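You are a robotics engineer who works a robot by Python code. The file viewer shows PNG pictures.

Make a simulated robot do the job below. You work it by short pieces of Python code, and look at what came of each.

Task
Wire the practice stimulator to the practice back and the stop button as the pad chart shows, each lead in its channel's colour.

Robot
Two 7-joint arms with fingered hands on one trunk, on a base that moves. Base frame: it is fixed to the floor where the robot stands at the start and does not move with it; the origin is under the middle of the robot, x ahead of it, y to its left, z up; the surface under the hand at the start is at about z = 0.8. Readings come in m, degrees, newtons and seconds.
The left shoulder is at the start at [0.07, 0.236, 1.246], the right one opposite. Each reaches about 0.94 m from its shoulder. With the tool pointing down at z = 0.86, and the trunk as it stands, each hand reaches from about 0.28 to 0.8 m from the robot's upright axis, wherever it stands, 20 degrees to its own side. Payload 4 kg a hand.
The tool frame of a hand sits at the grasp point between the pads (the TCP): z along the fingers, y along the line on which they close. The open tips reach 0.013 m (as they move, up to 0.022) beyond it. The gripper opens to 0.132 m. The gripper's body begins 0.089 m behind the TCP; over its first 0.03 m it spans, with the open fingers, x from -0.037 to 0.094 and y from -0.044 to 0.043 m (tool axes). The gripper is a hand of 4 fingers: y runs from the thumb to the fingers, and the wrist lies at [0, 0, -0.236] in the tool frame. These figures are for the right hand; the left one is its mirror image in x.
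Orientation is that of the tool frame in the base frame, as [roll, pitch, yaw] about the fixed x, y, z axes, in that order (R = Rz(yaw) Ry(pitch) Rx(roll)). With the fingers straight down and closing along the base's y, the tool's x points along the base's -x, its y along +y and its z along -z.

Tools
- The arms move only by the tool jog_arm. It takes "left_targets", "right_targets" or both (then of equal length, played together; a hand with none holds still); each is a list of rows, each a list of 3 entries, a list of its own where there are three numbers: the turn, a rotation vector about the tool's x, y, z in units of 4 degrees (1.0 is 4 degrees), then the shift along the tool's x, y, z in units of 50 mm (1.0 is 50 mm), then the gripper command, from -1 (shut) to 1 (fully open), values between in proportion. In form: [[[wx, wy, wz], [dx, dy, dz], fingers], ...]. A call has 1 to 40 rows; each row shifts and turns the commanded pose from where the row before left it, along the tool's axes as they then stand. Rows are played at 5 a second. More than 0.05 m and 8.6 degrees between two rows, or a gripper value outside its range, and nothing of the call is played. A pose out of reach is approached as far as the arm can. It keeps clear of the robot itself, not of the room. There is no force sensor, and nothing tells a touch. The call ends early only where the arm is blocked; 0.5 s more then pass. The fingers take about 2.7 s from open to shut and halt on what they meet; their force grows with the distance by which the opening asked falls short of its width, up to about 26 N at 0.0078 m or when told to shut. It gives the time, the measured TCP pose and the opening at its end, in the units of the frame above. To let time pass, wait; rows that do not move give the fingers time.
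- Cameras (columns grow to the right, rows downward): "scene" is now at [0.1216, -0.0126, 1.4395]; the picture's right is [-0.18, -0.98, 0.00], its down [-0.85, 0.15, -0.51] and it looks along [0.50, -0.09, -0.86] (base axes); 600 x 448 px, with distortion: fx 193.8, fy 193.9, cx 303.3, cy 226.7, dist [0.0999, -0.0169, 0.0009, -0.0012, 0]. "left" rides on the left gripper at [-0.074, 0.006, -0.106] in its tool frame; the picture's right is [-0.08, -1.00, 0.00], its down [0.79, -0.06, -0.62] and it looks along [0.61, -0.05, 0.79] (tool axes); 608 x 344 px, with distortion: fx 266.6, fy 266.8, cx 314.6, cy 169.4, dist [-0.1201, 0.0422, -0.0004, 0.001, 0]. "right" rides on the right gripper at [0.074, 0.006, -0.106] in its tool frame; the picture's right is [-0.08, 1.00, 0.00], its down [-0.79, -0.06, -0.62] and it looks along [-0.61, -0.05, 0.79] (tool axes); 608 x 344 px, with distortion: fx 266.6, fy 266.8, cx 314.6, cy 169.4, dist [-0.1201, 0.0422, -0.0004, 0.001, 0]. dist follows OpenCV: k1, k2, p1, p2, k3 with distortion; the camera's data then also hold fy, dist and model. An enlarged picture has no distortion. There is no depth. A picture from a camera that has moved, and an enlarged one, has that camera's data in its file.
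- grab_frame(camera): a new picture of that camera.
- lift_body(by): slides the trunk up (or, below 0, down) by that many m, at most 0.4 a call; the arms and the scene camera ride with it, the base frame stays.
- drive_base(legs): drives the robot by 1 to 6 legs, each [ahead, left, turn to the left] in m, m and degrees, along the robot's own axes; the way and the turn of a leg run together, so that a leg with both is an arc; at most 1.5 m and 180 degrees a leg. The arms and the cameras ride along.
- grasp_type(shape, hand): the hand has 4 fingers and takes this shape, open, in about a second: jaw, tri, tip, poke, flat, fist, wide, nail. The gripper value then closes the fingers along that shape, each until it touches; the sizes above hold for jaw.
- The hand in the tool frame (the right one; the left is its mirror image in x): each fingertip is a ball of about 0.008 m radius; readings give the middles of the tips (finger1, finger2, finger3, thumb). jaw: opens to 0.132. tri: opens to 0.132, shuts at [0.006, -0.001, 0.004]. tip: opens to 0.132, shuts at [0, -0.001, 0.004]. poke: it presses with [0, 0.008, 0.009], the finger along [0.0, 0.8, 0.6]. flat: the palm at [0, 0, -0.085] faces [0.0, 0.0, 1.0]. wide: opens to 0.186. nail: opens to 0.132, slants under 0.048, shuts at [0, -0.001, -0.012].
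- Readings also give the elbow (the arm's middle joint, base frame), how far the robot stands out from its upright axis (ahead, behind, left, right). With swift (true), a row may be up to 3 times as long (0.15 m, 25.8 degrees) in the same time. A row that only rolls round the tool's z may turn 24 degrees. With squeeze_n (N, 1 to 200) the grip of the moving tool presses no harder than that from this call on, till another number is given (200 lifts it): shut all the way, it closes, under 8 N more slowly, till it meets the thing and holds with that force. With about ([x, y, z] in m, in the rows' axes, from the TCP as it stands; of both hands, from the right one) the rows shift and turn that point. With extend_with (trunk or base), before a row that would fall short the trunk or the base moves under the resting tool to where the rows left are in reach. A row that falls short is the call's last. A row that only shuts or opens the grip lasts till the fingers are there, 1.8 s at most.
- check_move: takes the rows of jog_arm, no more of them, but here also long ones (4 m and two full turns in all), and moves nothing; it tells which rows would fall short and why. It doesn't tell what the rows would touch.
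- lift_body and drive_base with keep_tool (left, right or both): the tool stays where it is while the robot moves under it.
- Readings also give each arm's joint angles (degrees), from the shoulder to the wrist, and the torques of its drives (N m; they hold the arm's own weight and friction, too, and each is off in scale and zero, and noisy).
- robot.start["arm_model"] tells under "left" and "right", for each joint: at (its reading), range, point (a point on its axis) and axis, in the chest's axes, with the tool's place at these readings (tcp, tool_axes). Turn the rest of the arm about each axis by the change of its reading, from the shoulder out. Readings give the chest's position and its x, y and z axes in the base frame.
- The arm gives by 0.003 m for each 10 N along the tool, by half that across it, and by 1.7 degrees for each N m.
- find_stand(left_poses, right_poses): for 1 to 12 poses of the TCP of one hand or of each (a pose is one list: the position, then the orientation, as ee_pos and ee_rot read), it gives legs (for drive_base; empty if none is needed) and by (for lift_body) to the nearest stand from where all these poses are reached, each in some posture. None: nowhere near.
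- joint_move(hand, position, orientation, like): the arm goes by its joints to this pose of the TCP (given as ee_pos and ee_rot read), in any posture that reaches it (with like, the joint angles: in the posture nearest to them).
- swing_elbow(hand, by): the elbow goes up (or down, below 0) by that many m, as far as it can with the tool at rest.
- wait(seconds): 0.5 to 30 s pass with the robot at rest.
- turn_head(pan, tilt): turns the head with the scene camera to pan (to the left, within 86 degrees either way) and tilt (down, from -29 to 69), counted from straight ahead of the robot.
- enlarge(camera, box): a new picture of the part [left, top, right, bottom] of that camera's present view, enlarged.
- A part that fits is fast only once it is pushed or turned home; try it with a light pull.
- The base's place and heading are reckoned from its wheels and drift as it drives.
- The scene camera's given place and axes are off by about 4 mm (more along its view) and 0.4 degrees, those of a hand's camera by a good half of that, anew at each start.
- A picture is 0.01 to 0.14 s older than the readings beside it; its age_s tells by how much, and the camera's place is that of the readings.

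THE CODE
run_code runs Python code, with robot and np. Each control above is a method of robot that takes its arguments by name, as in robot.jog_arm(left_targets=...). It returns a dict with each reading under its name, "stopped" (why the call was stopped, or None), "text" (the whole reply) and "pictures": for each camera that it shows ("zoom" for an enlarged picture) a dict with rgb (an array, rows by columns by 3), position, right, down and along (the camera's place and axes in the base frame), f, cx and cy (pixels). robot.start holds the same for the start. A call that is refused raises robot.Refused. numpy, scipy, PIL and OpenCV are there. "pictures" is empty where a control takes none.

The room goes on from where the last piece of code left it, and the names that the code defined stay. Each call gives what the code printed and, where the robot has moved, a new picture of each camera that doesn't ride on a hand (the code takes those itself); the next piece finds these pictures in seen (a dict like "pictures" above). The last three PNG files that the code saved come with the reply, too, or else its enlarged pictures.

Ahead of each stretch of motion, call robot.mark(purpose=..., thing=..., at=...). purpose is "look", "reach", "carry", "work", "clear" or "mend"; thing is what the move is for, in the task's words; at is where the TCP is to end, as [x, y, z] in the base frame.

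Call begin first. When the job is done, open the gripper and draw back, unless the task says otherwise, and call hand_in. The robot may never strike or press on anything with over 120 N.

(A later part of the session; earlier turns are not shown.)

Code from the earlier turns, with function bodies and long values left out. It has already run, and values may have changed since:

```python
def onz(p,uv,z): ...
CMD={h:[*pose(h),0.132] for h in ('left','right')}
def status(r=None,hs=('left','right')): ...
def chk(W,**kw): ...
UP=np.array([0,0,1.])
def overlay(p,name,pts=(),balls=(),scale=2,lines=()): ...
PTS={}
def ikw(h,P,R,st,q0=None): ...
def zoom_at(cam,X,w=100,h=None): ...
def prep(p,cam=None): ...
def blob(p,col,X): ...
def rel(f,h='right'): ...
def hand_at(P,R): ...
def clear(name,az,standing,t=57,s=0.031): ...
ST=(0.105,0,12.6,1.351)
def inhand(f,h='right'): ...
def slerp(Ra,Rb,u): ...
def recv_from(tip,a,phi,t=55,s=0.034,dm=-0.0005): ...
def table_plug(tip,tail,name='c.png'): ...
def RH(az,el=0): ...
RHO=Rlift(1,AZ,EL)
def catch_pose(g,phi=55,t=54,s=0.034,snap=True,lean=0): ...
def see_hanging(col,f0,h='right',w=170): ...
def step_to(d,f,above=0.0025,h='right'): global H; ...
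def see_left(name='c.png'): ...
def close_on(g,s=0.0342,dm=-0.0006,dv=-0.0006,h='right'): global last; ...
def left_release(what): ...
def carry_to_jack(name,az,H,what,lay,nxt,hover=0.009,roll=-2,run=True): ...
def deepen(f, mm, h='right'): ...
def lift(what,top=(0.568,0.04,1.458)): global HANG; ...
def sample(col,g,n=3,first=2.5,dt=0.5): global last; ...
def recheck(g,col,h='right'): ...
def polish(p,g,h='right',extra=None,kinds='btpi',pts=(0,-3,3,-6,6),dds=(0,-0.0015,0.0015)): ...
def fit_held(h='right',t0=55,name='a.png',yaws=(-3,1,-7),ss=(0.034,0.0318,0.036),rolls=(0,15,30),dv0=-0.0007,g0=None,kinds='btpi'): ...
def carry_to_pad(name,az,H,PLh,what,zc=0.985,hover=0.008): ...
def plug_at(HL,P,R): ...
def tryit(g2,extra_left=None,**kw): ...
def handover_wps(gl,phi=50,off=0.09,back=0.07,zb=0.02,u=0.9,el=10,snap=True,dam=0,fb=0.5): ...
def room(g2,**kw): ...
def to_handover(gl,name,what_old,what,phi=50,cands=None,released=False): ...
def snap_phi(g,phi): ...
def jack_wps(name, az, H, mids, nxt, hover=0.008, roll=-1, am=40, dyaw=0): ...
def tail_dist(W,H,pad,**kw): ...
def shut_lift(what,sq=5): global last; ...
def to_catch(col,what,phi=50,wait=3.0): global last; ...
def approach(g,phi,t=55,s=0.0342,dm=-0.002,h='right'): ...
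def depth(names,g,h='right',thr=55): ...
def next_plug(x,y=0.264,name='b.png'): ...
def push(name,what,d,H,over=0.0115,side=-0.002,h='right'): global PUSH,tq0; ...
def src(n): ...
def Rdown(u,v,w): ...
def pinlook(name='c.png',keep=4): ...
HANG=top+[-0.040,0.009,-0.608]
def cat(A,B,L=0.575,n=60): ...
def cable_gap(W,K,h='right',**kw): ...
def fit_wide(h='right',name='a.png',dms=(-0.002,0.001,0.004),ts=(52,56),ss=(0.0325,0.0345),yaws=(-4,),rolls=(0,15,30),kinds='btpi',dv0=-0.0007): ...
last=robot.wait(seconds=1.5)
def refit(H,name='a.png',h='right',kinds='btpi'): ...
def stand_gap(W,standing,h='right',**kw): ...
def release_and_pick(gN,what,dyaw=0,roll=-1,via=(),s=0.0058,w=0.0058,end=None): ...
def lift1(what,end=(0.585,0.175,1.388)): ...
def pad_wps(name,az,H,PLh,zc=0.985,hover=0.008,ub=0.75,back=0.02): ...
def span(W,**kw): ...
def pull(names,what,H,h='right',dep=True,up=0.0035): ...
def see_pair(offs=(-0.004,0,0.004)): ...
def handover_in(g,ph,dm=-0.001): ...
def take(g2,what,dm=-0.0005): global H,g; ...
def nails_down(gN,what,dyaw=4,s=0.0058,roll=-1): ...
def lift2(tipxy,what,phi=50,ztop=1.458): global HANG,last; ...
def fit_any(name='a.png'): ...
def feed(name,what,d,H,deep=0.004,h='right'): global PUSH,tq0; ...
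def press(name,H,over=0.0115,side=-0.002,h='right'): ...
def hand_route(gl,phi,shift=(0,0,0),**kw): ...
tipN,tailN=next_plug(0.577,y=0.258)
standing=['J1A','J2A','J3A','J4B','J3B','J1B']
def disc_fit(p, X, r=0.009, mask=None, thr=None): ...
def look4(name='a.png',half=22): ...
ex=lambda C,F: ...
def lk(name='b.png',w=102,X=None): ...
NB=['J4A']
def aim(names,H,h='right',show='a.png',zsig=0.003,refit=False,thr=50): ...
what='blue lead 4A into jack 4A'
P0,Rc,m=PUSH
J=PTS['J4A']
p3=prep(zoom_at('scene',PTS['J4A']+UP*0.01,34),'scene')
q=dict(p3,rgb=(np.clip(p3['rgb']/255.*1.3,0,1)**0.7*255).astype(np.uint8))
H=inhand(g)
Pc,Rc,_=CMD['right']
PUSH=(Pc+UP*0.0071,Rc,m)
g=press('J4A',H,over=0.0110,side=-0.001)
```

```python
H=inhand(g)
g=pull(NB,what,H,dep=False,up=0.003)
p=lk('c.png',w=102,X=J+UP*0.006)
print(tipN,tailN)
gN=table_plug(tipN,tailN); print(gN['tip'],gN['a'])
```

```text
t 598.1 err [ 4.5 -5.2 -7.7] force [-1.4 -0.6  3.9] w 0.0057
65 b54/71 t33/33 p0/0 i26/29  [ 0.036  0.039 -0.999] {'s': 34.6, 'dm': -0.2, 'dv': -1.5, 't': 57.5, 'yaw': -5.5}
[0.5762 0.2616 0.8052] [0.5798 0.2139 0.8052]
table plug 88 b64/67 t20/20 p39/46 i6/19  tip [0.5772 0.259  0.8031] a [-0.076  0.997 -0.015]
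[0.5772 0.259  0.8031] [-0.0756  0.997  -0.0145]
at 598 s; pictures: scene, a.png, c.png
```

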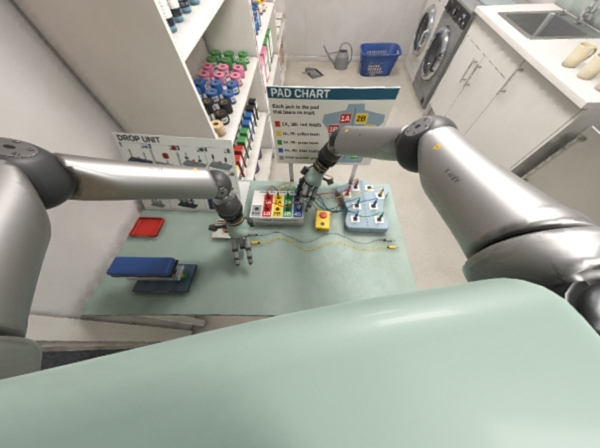

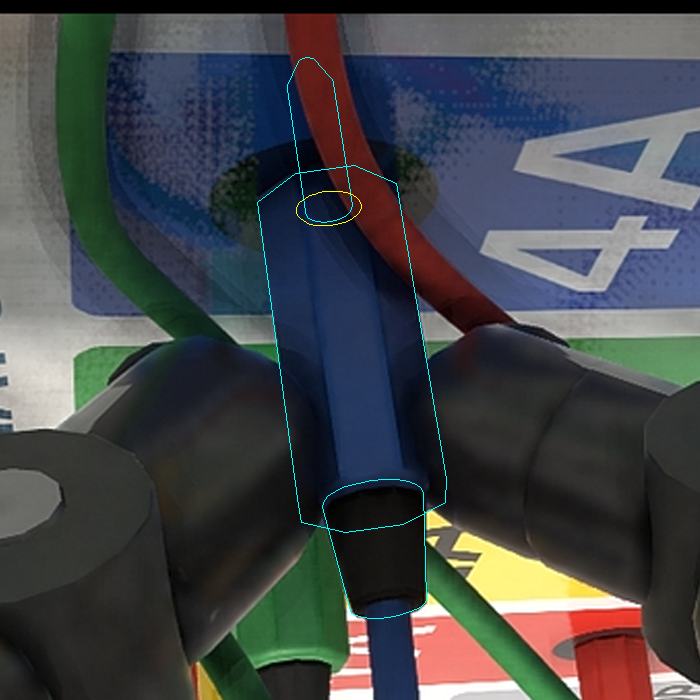

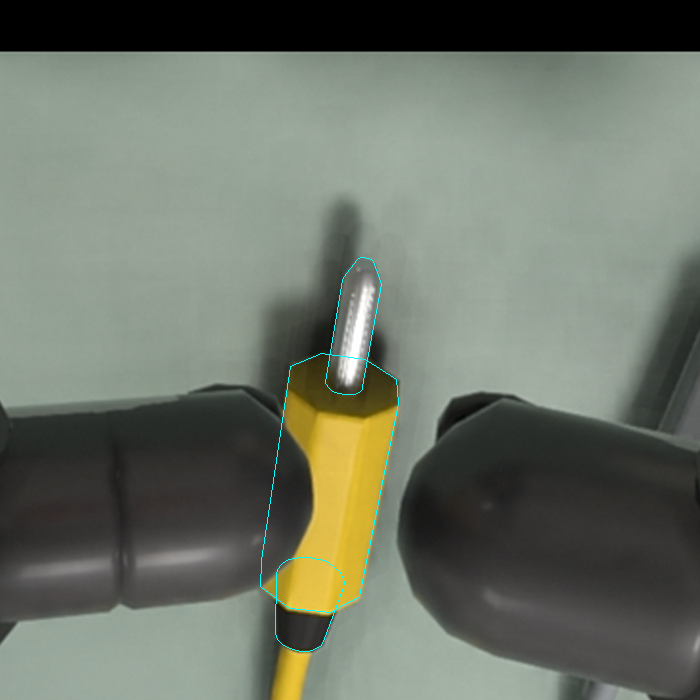

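```python
release_and_pick(gN,'blue lead 4A',dyaw=4,via=[(0.755,-0.02,0.985)])
p3=prep(zoom_at('scene',np.array([0.76,-0.03,0.85]),170),'scene'); overlay(p3,'b.png',scale=2)
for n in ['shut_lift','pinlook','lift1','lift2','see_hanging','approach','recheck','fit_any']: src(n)
```

```text
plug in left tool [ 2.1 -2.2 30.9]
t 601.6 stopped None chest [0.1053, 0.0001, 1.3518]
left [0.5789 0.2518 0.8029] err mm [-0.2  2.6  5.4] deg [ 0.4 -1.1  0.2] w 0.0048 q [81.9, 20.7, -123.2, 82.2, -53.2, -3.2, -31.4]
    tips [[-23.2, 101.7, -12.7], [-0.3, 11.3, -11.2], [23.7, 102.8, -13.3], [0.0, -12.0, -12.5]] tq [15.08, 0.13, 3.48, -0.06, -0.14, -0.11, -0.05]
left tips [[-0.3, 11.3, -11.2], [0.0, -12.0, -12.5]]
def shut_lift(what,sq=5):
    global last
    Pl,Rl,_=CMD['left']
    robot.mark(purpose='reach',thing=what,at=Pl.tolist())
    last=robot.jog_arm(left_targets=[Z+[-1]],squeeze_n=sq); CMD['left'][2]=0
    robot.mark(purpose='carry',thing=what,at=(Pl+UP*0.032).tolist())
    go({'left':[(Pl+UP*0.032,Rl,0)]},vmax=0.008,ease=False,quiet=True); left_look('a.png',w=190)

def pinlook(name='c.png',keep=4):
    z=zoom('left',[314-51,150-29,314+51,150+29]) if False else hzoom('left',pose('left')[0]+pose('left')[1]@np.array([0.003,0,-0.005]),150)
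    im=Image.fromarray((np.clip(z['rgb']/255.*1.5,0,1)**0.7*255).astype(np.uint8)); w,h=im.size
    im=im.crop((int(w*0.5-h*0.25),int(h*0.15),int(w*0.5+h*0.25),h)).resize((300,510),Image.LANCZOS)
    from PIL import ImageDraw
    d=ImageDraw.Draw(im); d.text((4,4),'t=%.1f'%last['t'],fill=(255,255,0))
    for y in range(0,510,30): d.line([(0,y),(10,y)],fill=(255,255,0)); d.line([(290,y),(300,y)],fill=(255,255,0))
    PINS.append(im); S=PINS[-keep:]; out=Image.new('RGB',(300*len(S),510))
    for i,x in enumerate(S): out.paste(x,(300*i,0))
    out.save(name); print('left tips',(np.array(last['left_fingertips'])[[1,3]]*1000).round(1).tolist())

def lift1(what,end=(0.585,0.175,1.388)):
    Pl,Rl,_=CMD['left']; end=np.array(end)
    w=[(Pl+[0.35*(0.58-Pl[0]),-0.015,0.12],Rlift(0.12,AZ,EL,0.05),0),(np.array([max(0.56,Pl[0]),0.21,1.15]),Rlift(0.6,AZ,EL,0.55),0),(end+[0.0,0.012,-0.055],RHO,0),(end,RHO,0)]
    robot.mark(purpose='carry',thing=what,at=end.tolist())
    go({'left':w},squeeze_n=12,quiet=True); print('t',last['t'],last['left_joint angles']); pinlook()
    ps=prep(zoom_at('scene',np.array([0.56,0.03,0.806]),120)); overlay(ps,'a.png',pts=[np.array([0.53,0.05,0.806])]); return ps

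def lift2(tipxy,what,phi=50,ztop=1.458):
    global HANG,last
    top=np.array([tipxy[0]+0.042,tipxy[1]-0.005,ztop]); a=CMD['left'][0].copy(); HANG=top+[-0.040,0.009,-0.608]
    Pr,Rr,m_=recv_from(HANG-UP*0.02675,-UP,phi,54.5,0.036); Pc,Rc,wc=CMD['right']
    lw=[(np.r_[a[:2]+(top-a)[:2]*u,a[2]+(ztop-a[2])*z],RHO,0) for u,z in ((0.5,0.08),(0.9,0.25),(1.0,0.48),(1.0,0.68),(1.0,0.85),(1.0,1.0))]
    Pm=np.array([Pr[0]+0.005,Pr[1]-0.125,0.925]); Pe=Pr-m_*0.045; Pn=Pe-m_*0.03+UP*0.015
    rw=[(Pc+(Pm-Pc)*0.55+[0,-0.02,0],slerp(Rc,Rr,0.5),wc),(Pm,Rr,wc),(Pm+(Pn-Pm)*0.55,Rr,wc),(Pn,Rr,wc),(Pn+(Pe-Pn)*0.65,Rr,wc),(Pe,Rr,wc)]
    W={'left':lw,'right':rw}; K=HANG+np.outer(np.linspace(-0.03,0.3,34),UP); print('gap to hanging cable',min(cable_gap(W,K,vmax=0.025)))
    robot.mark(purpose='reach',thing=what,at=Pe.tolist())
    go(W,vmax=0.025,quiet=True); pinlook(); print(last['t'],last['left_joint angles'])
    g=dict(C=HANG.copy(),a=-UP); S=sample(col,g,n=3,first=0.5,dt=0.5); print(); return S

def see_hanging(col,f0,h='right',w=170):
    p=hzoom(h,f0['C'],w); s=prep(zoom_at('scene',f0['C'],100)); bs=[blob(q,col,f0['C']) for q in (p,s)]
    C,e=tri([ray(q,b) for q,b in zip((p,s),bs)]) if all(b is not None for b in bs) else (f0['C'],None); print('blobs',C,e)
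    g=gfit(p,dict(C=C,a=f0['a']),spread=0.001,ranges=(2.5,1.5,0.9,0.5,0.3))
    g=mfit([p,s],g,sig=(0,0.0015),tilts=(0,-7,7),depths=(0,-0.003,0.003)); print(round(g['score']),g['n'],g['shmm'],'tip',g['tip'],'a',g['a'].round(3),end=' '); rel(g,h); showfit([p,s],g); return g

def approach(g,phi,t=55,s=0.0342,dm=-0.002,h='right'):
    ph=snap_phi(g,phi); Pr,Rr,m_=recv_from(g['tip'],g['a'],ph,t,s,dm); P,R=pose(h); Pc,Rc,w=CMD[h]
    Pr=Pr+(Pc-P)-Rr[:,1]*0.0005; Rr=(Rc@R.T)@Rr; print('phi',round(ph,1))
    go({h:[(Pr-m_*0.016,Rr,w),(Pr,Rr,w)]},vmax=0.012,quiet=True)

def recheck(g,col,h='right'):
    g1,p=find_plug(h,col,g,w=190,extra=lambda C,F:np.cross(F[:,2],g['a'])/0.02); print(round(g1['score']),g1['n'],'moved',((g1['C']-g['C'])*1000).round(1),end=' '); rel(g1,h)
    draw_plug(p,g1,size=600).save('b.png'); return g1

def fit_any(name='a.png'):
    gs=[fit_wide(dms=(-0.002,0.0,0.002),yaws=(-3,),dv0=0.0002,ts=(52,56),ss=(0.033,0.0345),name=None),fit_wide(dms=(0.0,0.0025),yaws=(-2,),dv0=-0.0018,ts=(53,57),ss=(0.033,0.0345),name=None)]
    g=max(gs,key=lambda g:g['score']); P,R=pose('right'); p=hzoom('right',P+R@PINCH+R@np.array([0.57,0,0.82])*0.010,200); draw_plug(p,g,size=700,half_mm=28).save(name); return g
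at 602 s; pictures: scene, a.png, c.png, b.png
```

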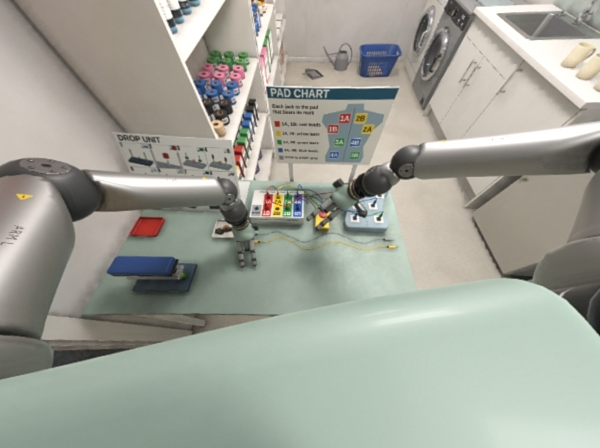

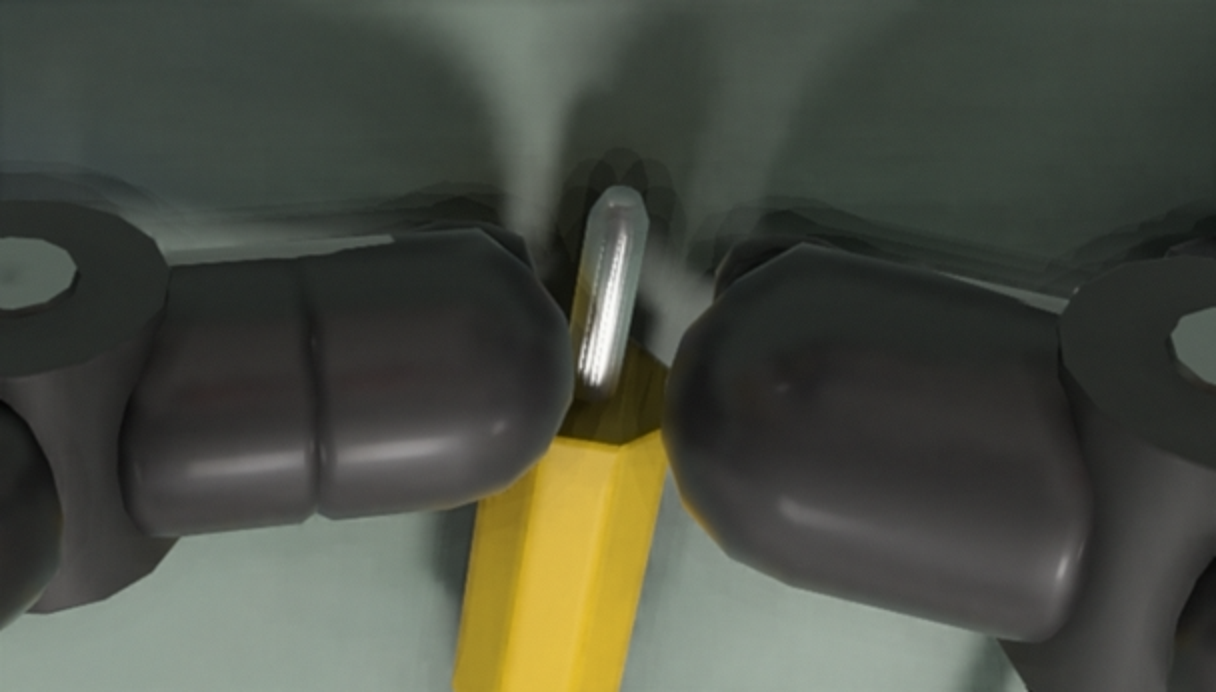

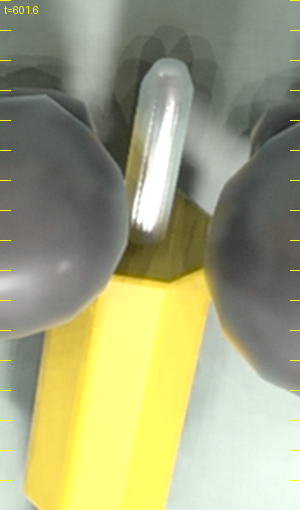

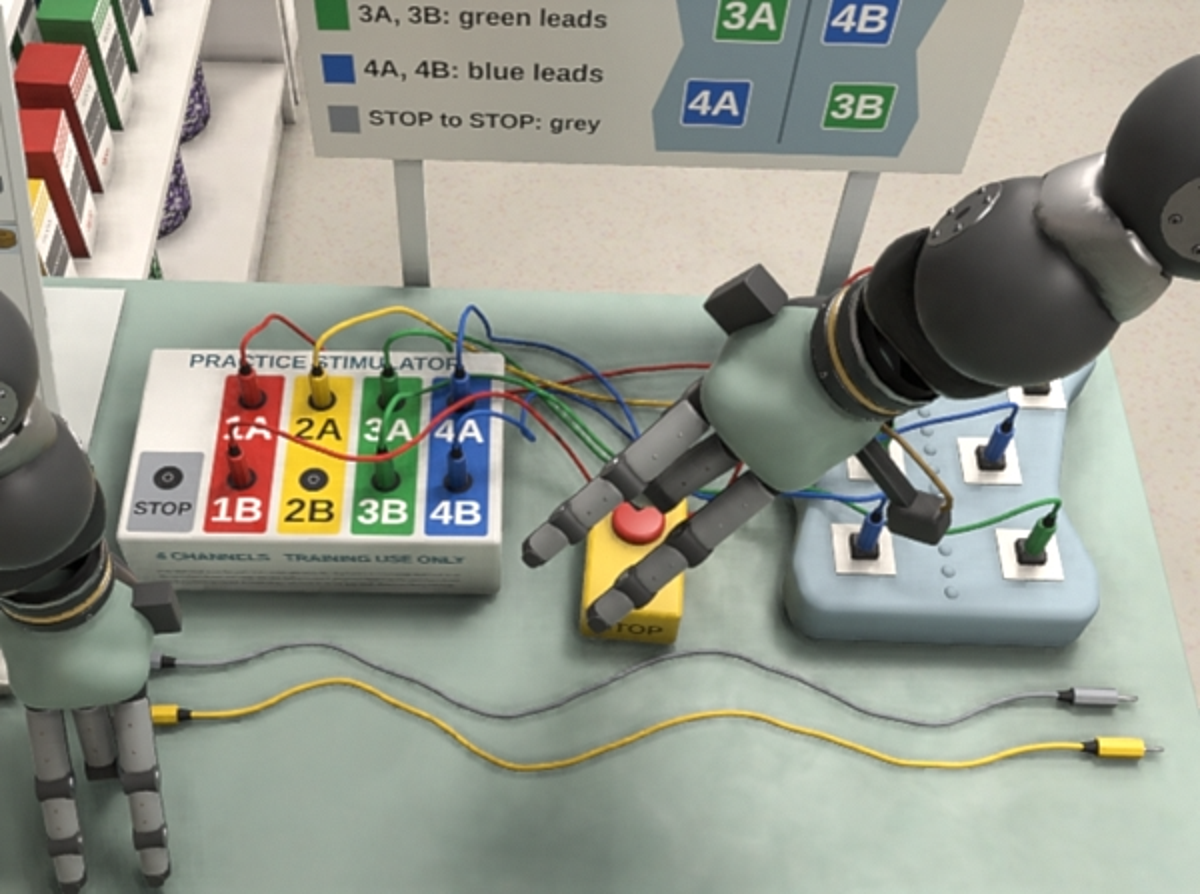

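```python
what='yellow lead 2B'; col='yellow'
shut_lift(what); pinlook()
```

```text
left tips [[0.7, 7.3, -10.6], [-0.4, -8.4, -13.6]]
at 604 s; pictures: scene, a.png, c.png
```

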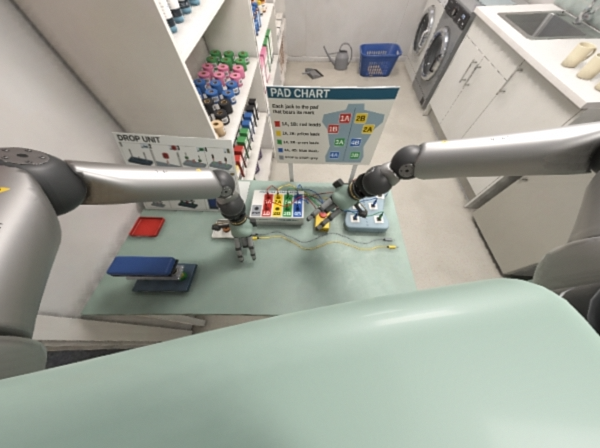

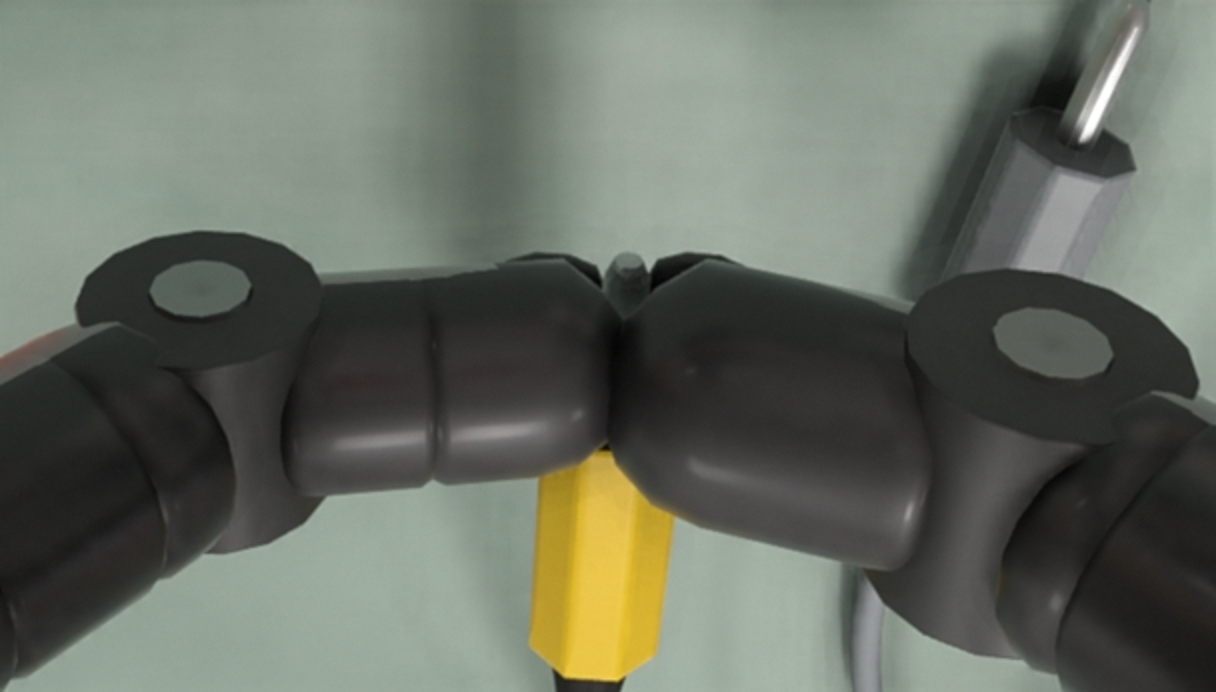

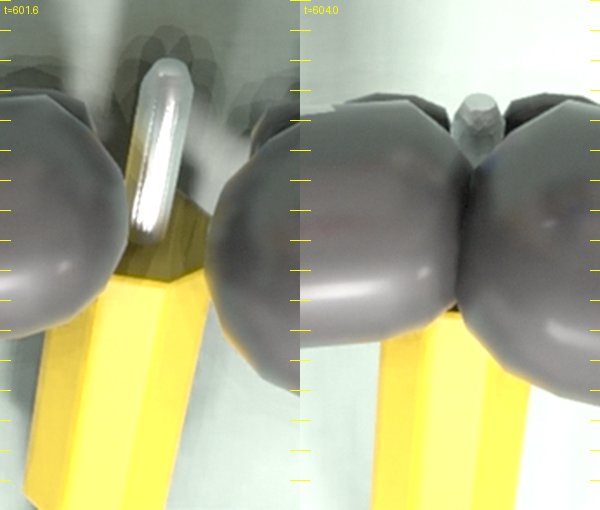

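```python
for uv in [(500,718),(940,722),(700,652),(310,645),(1135,699),(1065,697),(1160,748),(1090,746),(730,713),(530,768),(340,681)]:
    print(uv,onz(p3,np.array(uv)/2,0.802).round(3))
print(clear.__doc__); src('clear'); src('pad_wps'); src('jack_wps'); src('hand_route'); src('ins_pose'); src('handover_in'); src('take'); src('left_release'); print(standing)
```

```text
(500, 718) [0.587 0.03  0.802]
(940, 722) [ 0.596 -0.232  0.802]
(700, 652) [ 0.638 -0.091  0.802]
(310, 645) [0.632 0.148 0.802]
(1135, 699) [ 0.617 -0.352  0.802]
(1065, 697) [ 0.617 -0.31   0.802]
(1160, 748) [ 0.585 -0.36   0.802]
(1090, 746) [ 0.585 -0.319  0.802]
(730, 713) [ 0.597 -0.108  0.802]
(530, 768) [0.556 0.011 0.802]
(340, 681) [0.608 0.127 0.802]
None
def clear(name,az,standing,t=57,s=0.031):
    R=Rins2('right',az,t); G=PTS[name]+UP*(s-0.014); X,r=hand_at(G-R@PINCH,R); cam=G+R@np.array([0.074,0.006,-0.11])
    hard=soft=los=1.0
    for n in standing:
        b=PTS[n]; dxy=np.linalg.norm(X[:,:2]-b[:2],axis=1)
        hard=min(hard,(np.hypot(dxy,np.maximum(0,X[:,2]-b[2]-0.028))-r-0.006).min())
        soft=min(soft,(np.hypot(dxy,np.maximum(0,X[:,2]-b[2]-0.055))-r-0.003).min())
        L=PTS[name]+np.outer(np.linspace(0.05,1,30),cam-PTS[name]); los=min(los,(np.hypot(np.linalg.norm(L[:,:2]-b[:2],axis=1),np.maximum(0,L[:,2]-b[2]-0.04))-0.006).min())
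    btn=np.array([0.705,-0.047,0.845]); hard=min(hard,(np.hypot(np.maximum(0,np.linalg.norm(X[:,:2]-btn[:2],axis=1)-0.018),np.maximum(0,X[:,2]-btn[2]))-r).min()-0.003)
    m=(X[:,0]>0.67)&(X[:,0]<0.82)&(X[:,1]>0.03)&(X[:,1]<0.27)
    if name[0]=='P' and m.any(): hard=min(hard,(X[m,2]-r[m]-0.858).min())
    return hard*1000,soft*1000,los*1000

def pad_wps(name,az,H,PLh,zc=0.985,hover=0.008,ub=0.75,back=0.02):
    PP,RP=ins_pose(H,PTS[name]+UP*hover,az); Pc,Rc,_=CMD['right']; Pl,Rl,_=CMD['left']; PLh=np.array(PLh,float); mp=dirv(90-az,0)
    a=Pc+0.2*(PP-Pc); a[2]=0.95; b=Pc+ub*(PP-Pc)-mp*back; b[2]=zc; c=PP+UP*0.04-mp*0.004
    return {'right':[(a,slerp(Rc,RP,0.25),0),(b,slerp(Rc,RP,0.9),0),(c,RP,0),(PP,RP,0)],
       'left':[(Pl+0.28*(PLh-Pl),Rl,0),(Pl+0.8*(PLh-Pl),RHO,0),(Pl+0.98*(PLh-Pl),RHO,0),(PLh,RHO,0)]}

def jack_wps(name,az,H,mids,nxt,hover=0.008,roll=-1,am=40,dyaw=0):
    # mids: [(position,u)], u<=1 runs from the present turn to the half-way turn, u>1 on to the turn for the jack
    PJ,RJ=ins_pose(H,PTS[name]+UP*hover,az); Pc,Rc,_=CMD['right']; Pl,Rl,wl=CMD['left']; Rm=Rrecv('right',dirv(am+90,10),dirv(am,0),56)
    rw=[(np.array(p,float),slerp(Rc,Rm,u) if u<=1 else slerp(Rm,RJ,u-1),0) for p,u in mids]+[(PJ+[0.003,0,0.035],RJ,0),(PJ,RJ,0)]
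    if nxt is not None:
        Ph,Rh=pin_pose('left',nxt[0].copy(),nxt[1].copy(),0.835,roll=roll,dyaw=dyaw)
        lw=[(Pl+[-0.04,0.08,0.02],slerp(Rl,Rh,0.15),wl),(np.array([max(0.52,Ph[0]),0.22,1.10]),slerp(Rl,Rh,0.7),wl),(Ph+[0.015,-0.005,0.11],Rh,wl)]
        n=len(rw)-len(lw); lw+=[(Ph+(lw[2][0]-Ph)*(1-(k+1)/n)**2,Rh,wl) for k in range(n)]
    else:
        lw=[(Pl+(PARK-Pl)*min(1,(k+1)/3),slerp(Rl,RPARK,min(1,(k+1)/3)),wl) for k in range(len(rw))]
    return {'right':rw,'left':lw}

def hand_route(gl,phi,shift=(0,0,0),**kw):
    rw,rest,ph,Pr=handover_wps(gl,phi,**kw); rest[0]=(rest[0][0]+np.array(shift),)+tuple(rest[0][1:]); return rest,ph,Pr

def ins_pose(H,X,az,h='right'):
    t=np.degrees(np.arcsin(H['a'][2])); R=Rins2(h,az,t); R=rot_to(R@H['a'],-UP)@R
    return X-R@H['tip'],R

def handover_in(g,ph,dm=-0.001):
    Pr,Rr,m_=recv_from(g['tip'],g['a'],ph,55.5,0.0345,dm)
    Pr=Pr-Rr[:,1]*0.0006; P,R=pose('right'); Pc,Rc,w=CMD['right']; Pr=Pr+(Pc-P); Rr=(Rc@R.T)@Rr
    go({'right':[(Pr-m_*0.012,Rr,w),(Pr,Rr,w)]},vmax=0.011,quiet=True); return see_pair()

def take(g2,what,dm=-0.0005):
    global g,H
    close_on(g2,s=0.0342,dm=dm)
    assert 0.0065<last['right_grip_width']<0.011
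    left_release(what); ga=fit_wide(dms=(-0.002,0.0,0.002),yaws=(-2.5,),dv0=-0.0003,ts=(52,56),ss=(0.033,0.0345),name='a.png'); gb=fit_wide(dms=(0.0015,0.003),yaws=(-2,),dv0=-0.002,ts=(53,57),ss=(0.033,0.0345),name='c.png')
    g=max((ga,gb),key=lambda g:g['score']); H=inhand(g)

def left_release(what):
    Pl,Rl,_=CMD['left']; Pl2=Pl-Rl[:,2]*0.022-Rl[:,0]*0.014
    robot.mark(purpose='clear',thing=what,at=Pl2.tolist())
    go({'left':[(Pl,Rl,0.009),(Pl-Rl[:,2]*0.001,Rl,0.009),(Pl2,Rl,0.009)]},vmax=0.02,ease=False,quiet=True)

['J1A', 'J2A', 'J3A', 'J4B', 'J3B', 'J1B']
at 604 s; pictures: none, as the robot has not moved
```

```python
standing=['J1A','J2A','J3A','J4A','J4B','J3B','J1B','P1A','P1B','P2A','P3A','P4A','P3B','P4B']
ps=lift1(what)
for az in range(30,111,10): print(az,np.round(clear('P2B',az,standing,t=55,s=0.034),1))
for az in range(-10,91,10): print('J',az,np.round(clear('J2B',az,standing,t=55,s=0.034),1))
```

```text
t 608.8 [145.5, 42.9, -99.6, 136.8, -64.4, -8.2, -101.8]
left tips [[0.9, 6.4, -10.4], [0.0, -8.2, -12.2]]
30 [6.1 6.9 8.7]
40 [10.3 12.2 -1.6]
50 [6.  9.  0.9]
60 [ 7.6  0.3 11.2]
70 [10.   8.7 21.2]
80 [-5.6 -2.6 12.3]
90 [ 2.1 -2.2 12.8]
100 [11.6 -4.  25.7]
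110 [ 6.  -4.7 26.3]
J -10 [16.1  9.2 -1.7]
J 0 [20.6  8.8 -2.3]
J 10 [20.9  9.8  5.1]
J 20 [15.9 15.1 12.4]
J 30 [10.5  8.  19.1]
J 40 [ 5.6  0.4 25. ]
J 50 [ 1.7 -7.2 29.9]
J 60 [ -0.3 -11.7  33.8]
J 70 [ 0.4 -6.3 36.5]
J 80 [ 2.9  0.7 38. ]
J 90 [ 2.3  4.5 37.8]
at 609 s; pictures: scene, c.png, a.png
```

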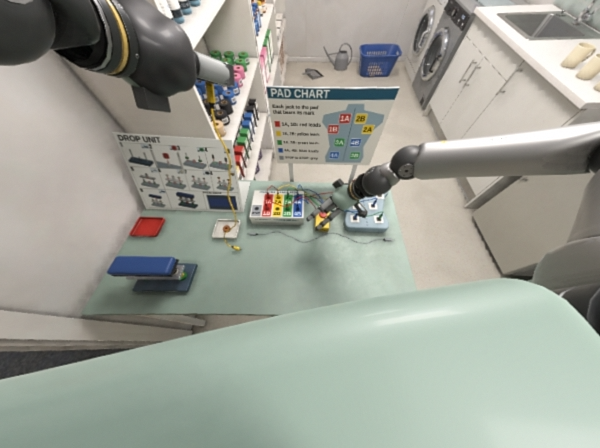

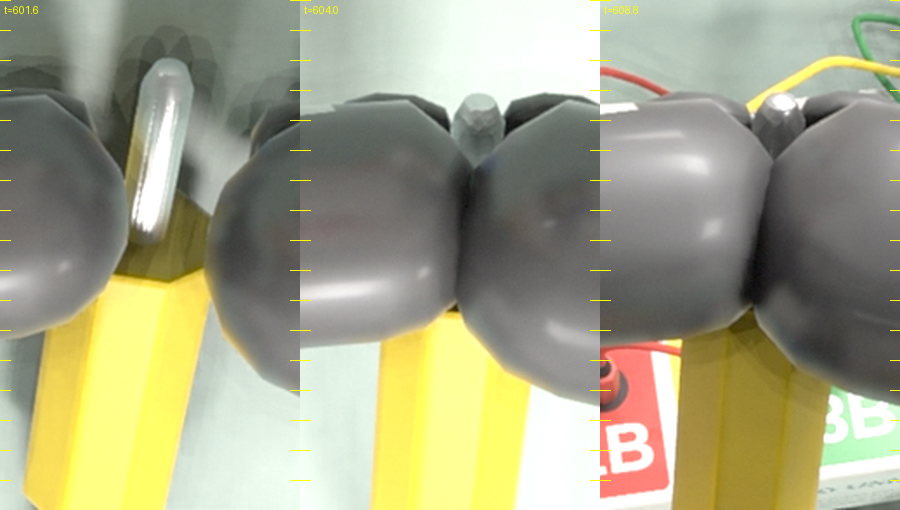

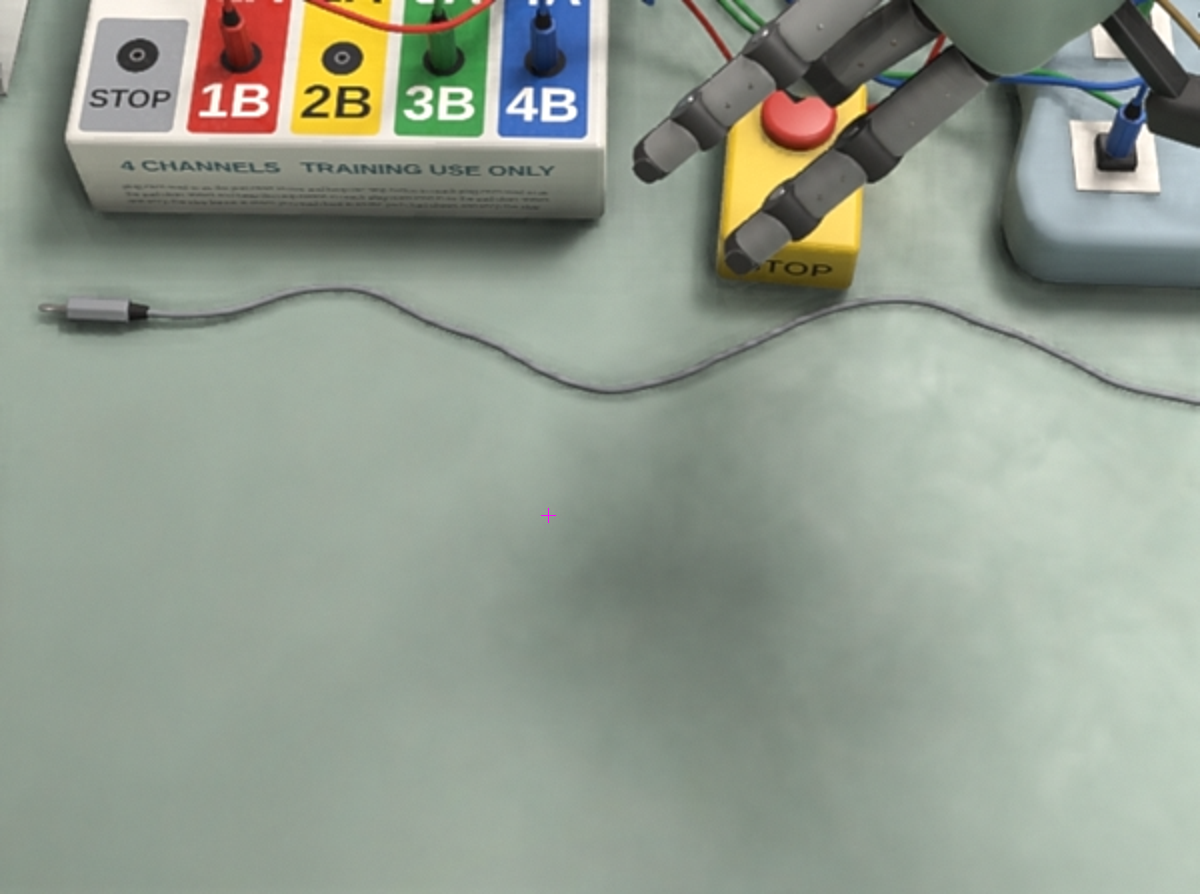

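```python
ps=prep(zoom_at('scene',np.array([0.56,0.26,0.83]),120)); 
b=blob(ps,'yellow',np.array([0.53,0.28,0.806])); print(b, onz(ps,b,0.806) if b is not None else None)
overlay(ps,'a.png',pts=[np.array([0.545,0.184,0.806]),np.array([0.53,0.28,0.806])]); status(hs=['left']); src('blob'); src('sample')
```

```text
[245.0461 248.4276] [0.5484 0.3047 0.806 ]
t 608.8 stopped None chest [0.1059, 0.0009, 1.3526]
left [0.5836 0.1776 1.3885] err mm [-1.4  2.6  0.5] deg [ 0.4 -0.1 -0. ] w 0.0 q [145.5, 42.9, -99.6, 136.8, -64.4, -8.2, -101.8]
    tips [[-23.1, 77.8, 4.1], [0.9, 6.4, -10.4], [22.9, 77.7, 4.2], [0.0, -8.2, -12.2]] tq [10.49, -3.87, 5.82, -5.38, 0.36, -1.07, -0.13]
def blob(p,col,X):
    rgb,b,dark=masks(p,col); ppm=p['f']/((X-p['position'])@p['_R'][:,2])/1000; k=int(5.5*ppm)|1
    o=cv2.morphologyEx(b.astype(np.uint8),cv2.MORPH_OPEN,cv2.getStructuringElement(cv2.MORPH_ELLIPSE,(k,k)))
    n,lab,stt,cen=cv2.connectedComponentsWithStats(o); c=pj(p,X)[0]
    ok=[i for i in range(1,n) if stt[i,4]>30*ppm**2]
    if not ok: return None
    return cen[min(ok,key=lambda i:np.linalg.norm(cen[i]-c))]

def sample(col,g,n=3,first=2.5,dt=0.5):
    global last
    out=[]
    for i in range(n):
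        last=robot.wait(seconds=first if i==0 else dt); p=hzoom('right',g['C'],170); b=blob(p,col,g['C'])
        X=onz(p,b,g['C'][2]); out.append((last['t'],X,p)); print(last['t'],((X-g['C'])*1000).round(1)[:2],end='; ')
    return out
at 610 s; pictures: a.png
```

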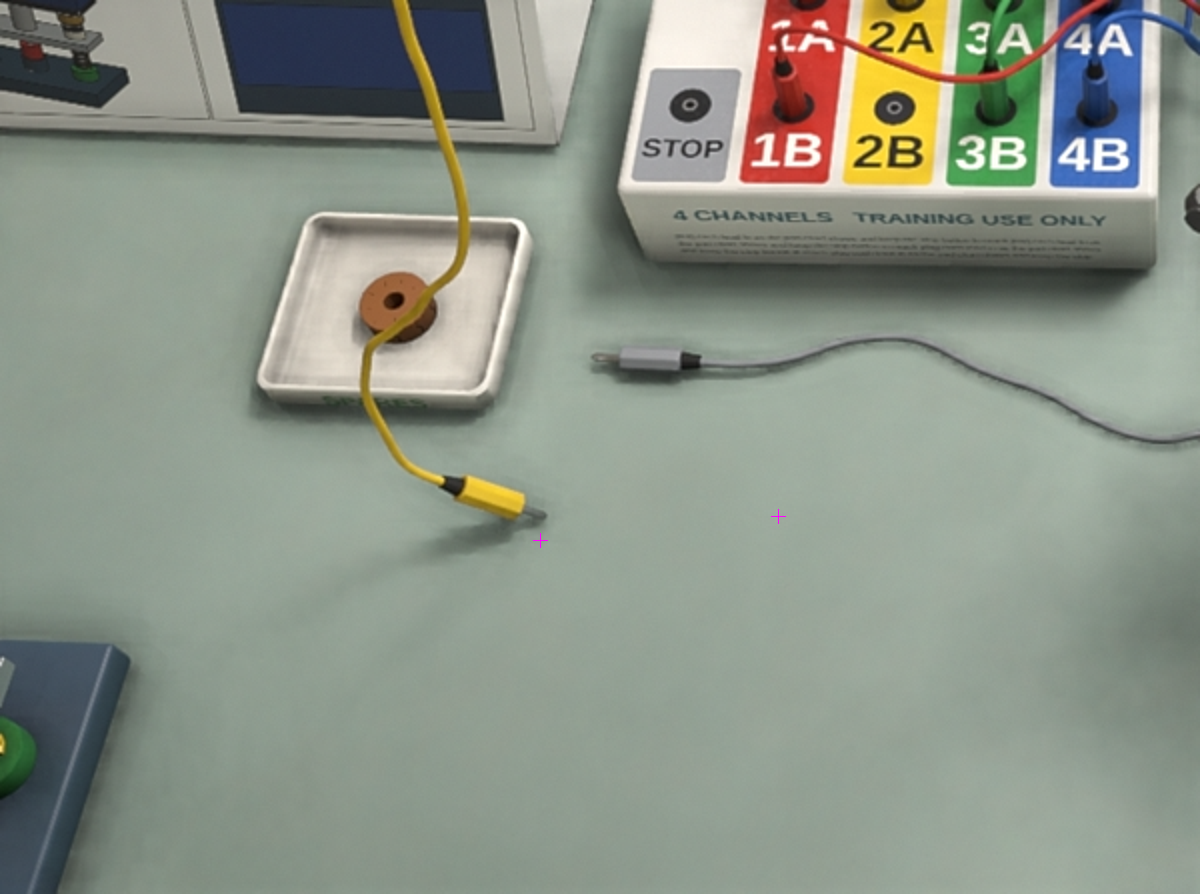

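```python
tipxy=onz(ps,np.array([546,516])/2,0.801); print(tipxy)
for uv in [(130,655),(35,750),(490,400)]: print(uv,onz(ps,np.array(uv)/2,0.815).round(3))
def lift2W(tipxy,phi=50,ztop=1.458):
    top=np.array([tipxy[0]+0.042,tipxy[1]-0.005,ztop]); a=CMD['left'][0].copy(); HANG=top+[-0.040,0.009,-0.608]
    Pr,Rr,m_=recv_from(HANG-UP*0.02675,-UP,phi,54.5,0.036); Pc,Rc,wc=CMD['right']
    lw=[(np.r_[a[:2]+(top-a)[:2]*u,a[2]+(ztop-a[2])*z],RHO,0) for u,z in ((0.5,0.08),(0.9,0.25),(1.0,0.48),(1.0,0.68),(1.0,0.85),(1.0,1.0))]
    Pm=np.array([Pr[0]+0.005,Pr[1]-0.125,0.925]); Pe=Pr-m_*0.045; Pn=Pe-m_*0.03+UP*0.015
    rw=[(Pc+(Pm-Pc)*0.55+[0,-0.02,0],slerp(Rc,Rr,0.5),wc),(Pm,Rr,wc),(Pm+(Pn-Pm)*0.55,Rr,wc),(Pn,Rr,wc),(Pn+(Pe-Pn)*0.65,Rr,wc),(Pe,Rr,wc),(Pr,Rr,wc)]
    lw.append(lw[-1])
    return {'left':lw,'right':rw},Pr,Rr,m_
W,Pr,Rr,m_=lift2W(tipxy); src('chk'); print(m_,Rr[:,1])
chk(W,vmax=0.025)
X,r=hand_at(Pr,Rr); print(X.min(0),X.max(0))
for h in ('left','right'):
    print(h,ikw(h,W[h][-1][0],W[h][-1][1],ST,np.array(last[h+'_joint angles'])))
```

```text
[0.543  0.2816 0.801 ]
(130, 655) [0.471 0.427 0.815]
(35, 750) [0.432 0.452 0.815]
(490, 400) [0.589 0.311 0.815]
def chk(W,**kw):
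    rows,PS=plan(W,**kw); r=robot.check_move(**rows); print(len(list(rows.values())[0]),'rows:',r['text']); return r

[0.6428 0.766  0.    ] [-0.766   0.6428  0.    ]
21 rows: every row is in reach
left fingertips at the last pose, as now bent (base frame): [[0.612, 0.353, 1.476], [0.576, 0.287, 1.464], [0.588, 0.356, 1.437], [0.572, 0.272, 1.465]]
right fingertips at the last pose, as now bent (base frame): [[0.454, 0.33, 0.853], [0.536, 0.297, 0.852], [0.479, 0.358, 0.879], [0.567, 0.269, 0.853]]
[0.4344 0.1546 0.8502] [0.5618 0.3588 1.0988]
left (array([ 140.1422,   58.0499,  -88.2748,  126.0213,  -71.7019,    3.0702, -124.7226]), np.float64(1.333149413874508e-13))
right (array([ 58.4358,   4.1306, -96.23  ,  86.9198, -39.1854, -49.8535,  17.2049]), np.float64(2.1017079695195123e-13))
at 610 s; pictures: scene
```

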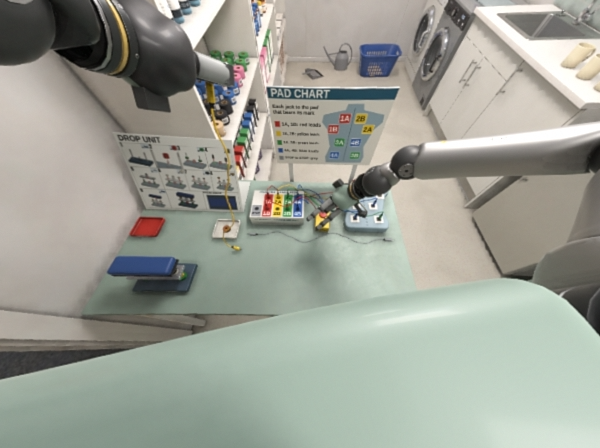

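```python
S=lift2(tipxy,what)
g=see_hanging(col,dict(C=HANG.copy(),a=-UP))
```

```text
gap to hanging cable 39
left tips [[0.9, 6.4, -10.4], [0.0, -8.2, -12.2]]
614.6 [150.5, 57.8, -99.8, 127.2, -66.1, 4.9, -123.2]
615.1 [2.7 4.6]; 615.6 [2.6 4.4]; 616.1 [2.7 4.5]; 
blobs [0.5437 0.2848 0.8521] [np.float64(0.0005478038843835892), np.float64(0.0005478038843836655)]
161 ['219/245', '39/42'] [[0.0, 0.0], [1.3, -0.1]] tip [0.5463 0.2819 0.8257] a [ 0.077 -0.168 -0.983] {'s': 23.5, 'dm': -42.8, 'dv': -6.3, 't': 49.9, 'yaw': -9.5}
at 616 s; pictures: scene, c.png, a.png
```

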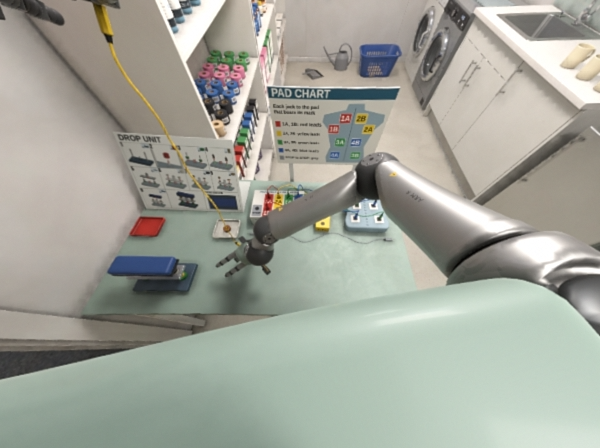

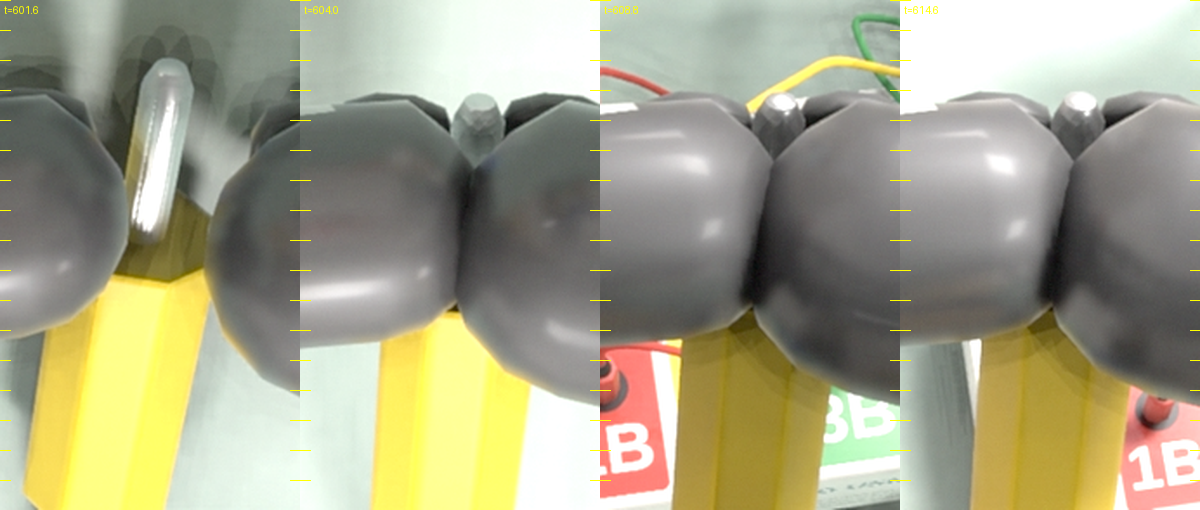

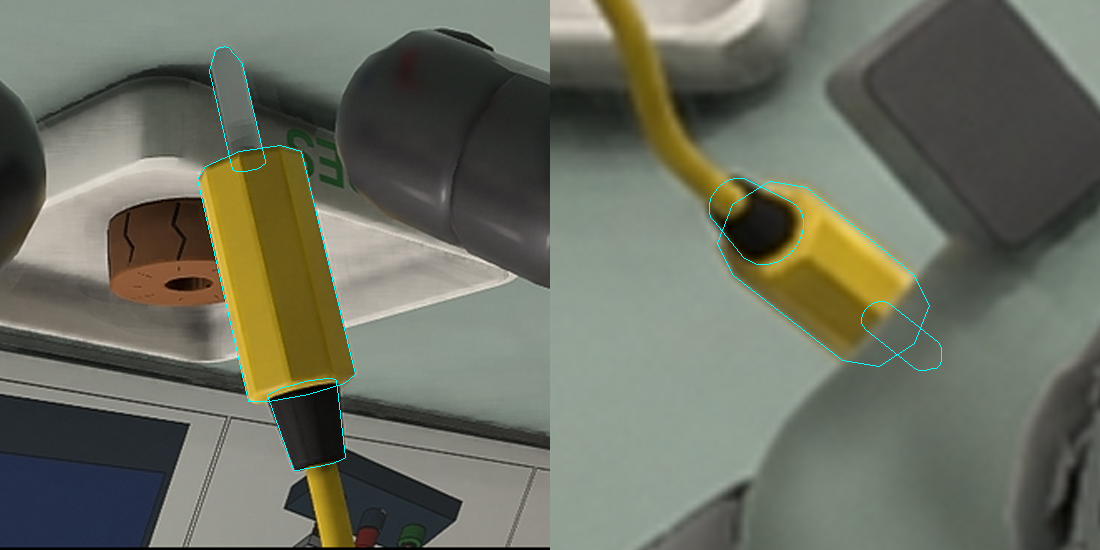

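```python
robot.mark(purpose='reach',thing=what,at=(g['tip']-g['a']*0.034).tolist())
approach(g,50,t=55,dm=-0.0015); g1=recheck(g,col)
```

```text
phi 34.9
112 b96/100 t29/36 p20/52 i24/41  moved [ 0.3 -0.3  1.2] {'s': 33.2, 'dm': -1.7, 'dv': -1.4, 't': 54.7, 'yaw': -0.3}
at 618 s; pictures: scene, b.png
```

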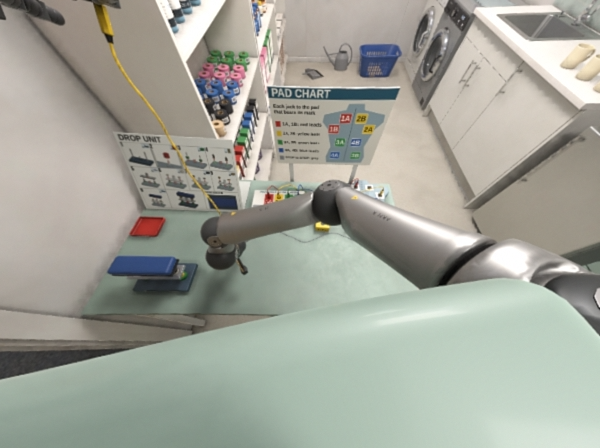

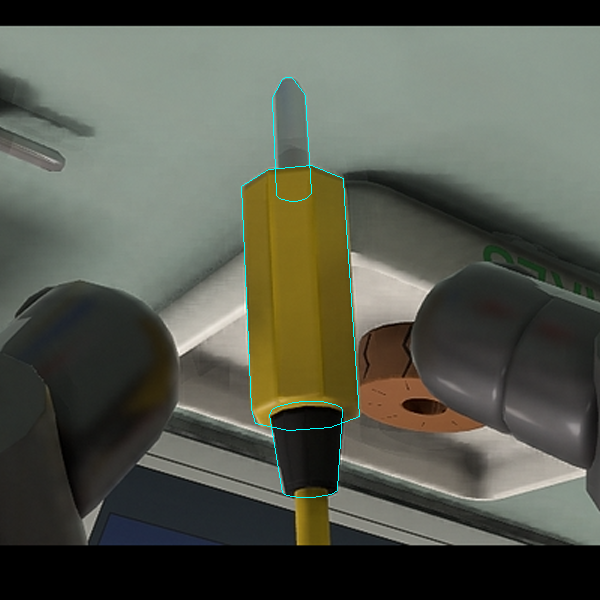

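```python
close_on(g1,dm=-0.0004)
g=fit_any(); H=inhand(g); rel(g); status()
```

```text
shift [0.5 1.6 0.7]
t 619.4 w 0.0086
[(98, 54.2), (98, 54.2), (98, 54.1), (97, 54.0)] b70/82 t32/36 p23/53 i26/27  {'s': 34.5, 'dm': -1.6, 'dv': -0.4, 't': 54.2, 'yaw': -2.8}
[(98, 54.2), (98, 54.1), (98, 54.1), (98, 54.1)] b71/80 t32/36 p23/53 i27/28  {'s': 34.5, 'dm': -1.5, 'dv': -0.4, 't': 54.2, 'yaw': -2.8}
{'s': 34.5, 'dm': -1.5, 'dv': -0.4, 't': 54.2, 'yaw': -2.8}
t 619.4 stopped None chest [0.1044, 0.0038, 1.3519]
left [0.5836 0.2787 1.4586] err mm [-1.4  2.1  0.6] deg [ 0.3 -0.1  0.1] w 0.0 q [150.5, 57.7, -99.8, 127.2, -66.1, 4.9, -123.1]
    tips [[-23.1, 77.8, 4.1], [0.9, 6.4, -10.4], [23.1, 76.1, 3.8], [-0.1, -6.6, -13.9]] tq [9.74, -8.15, 6.32, -5.63, 0.93, -0.81, -0.13]
right [0.5419 0.2873 0.8629] err mm [ 6.9 -1.4 -6.8] deg [-0.8  0.7 -0.7] w 0.0086 q [64.9, -14.0, -103.2, 72.8, -66.4, -54.9, 55.2]
    tips [[22.7, 91.1, -3.0], [-0.1, 9.8, 4.4], [-22.8, 92.5, -4.6], [0.2, -11.7, 2.5]] tq [16.91, -6.23, 5.02, 1.34, 0.47, -0.56, 0.17]
at 619 s; pictures: scene, a.png
```

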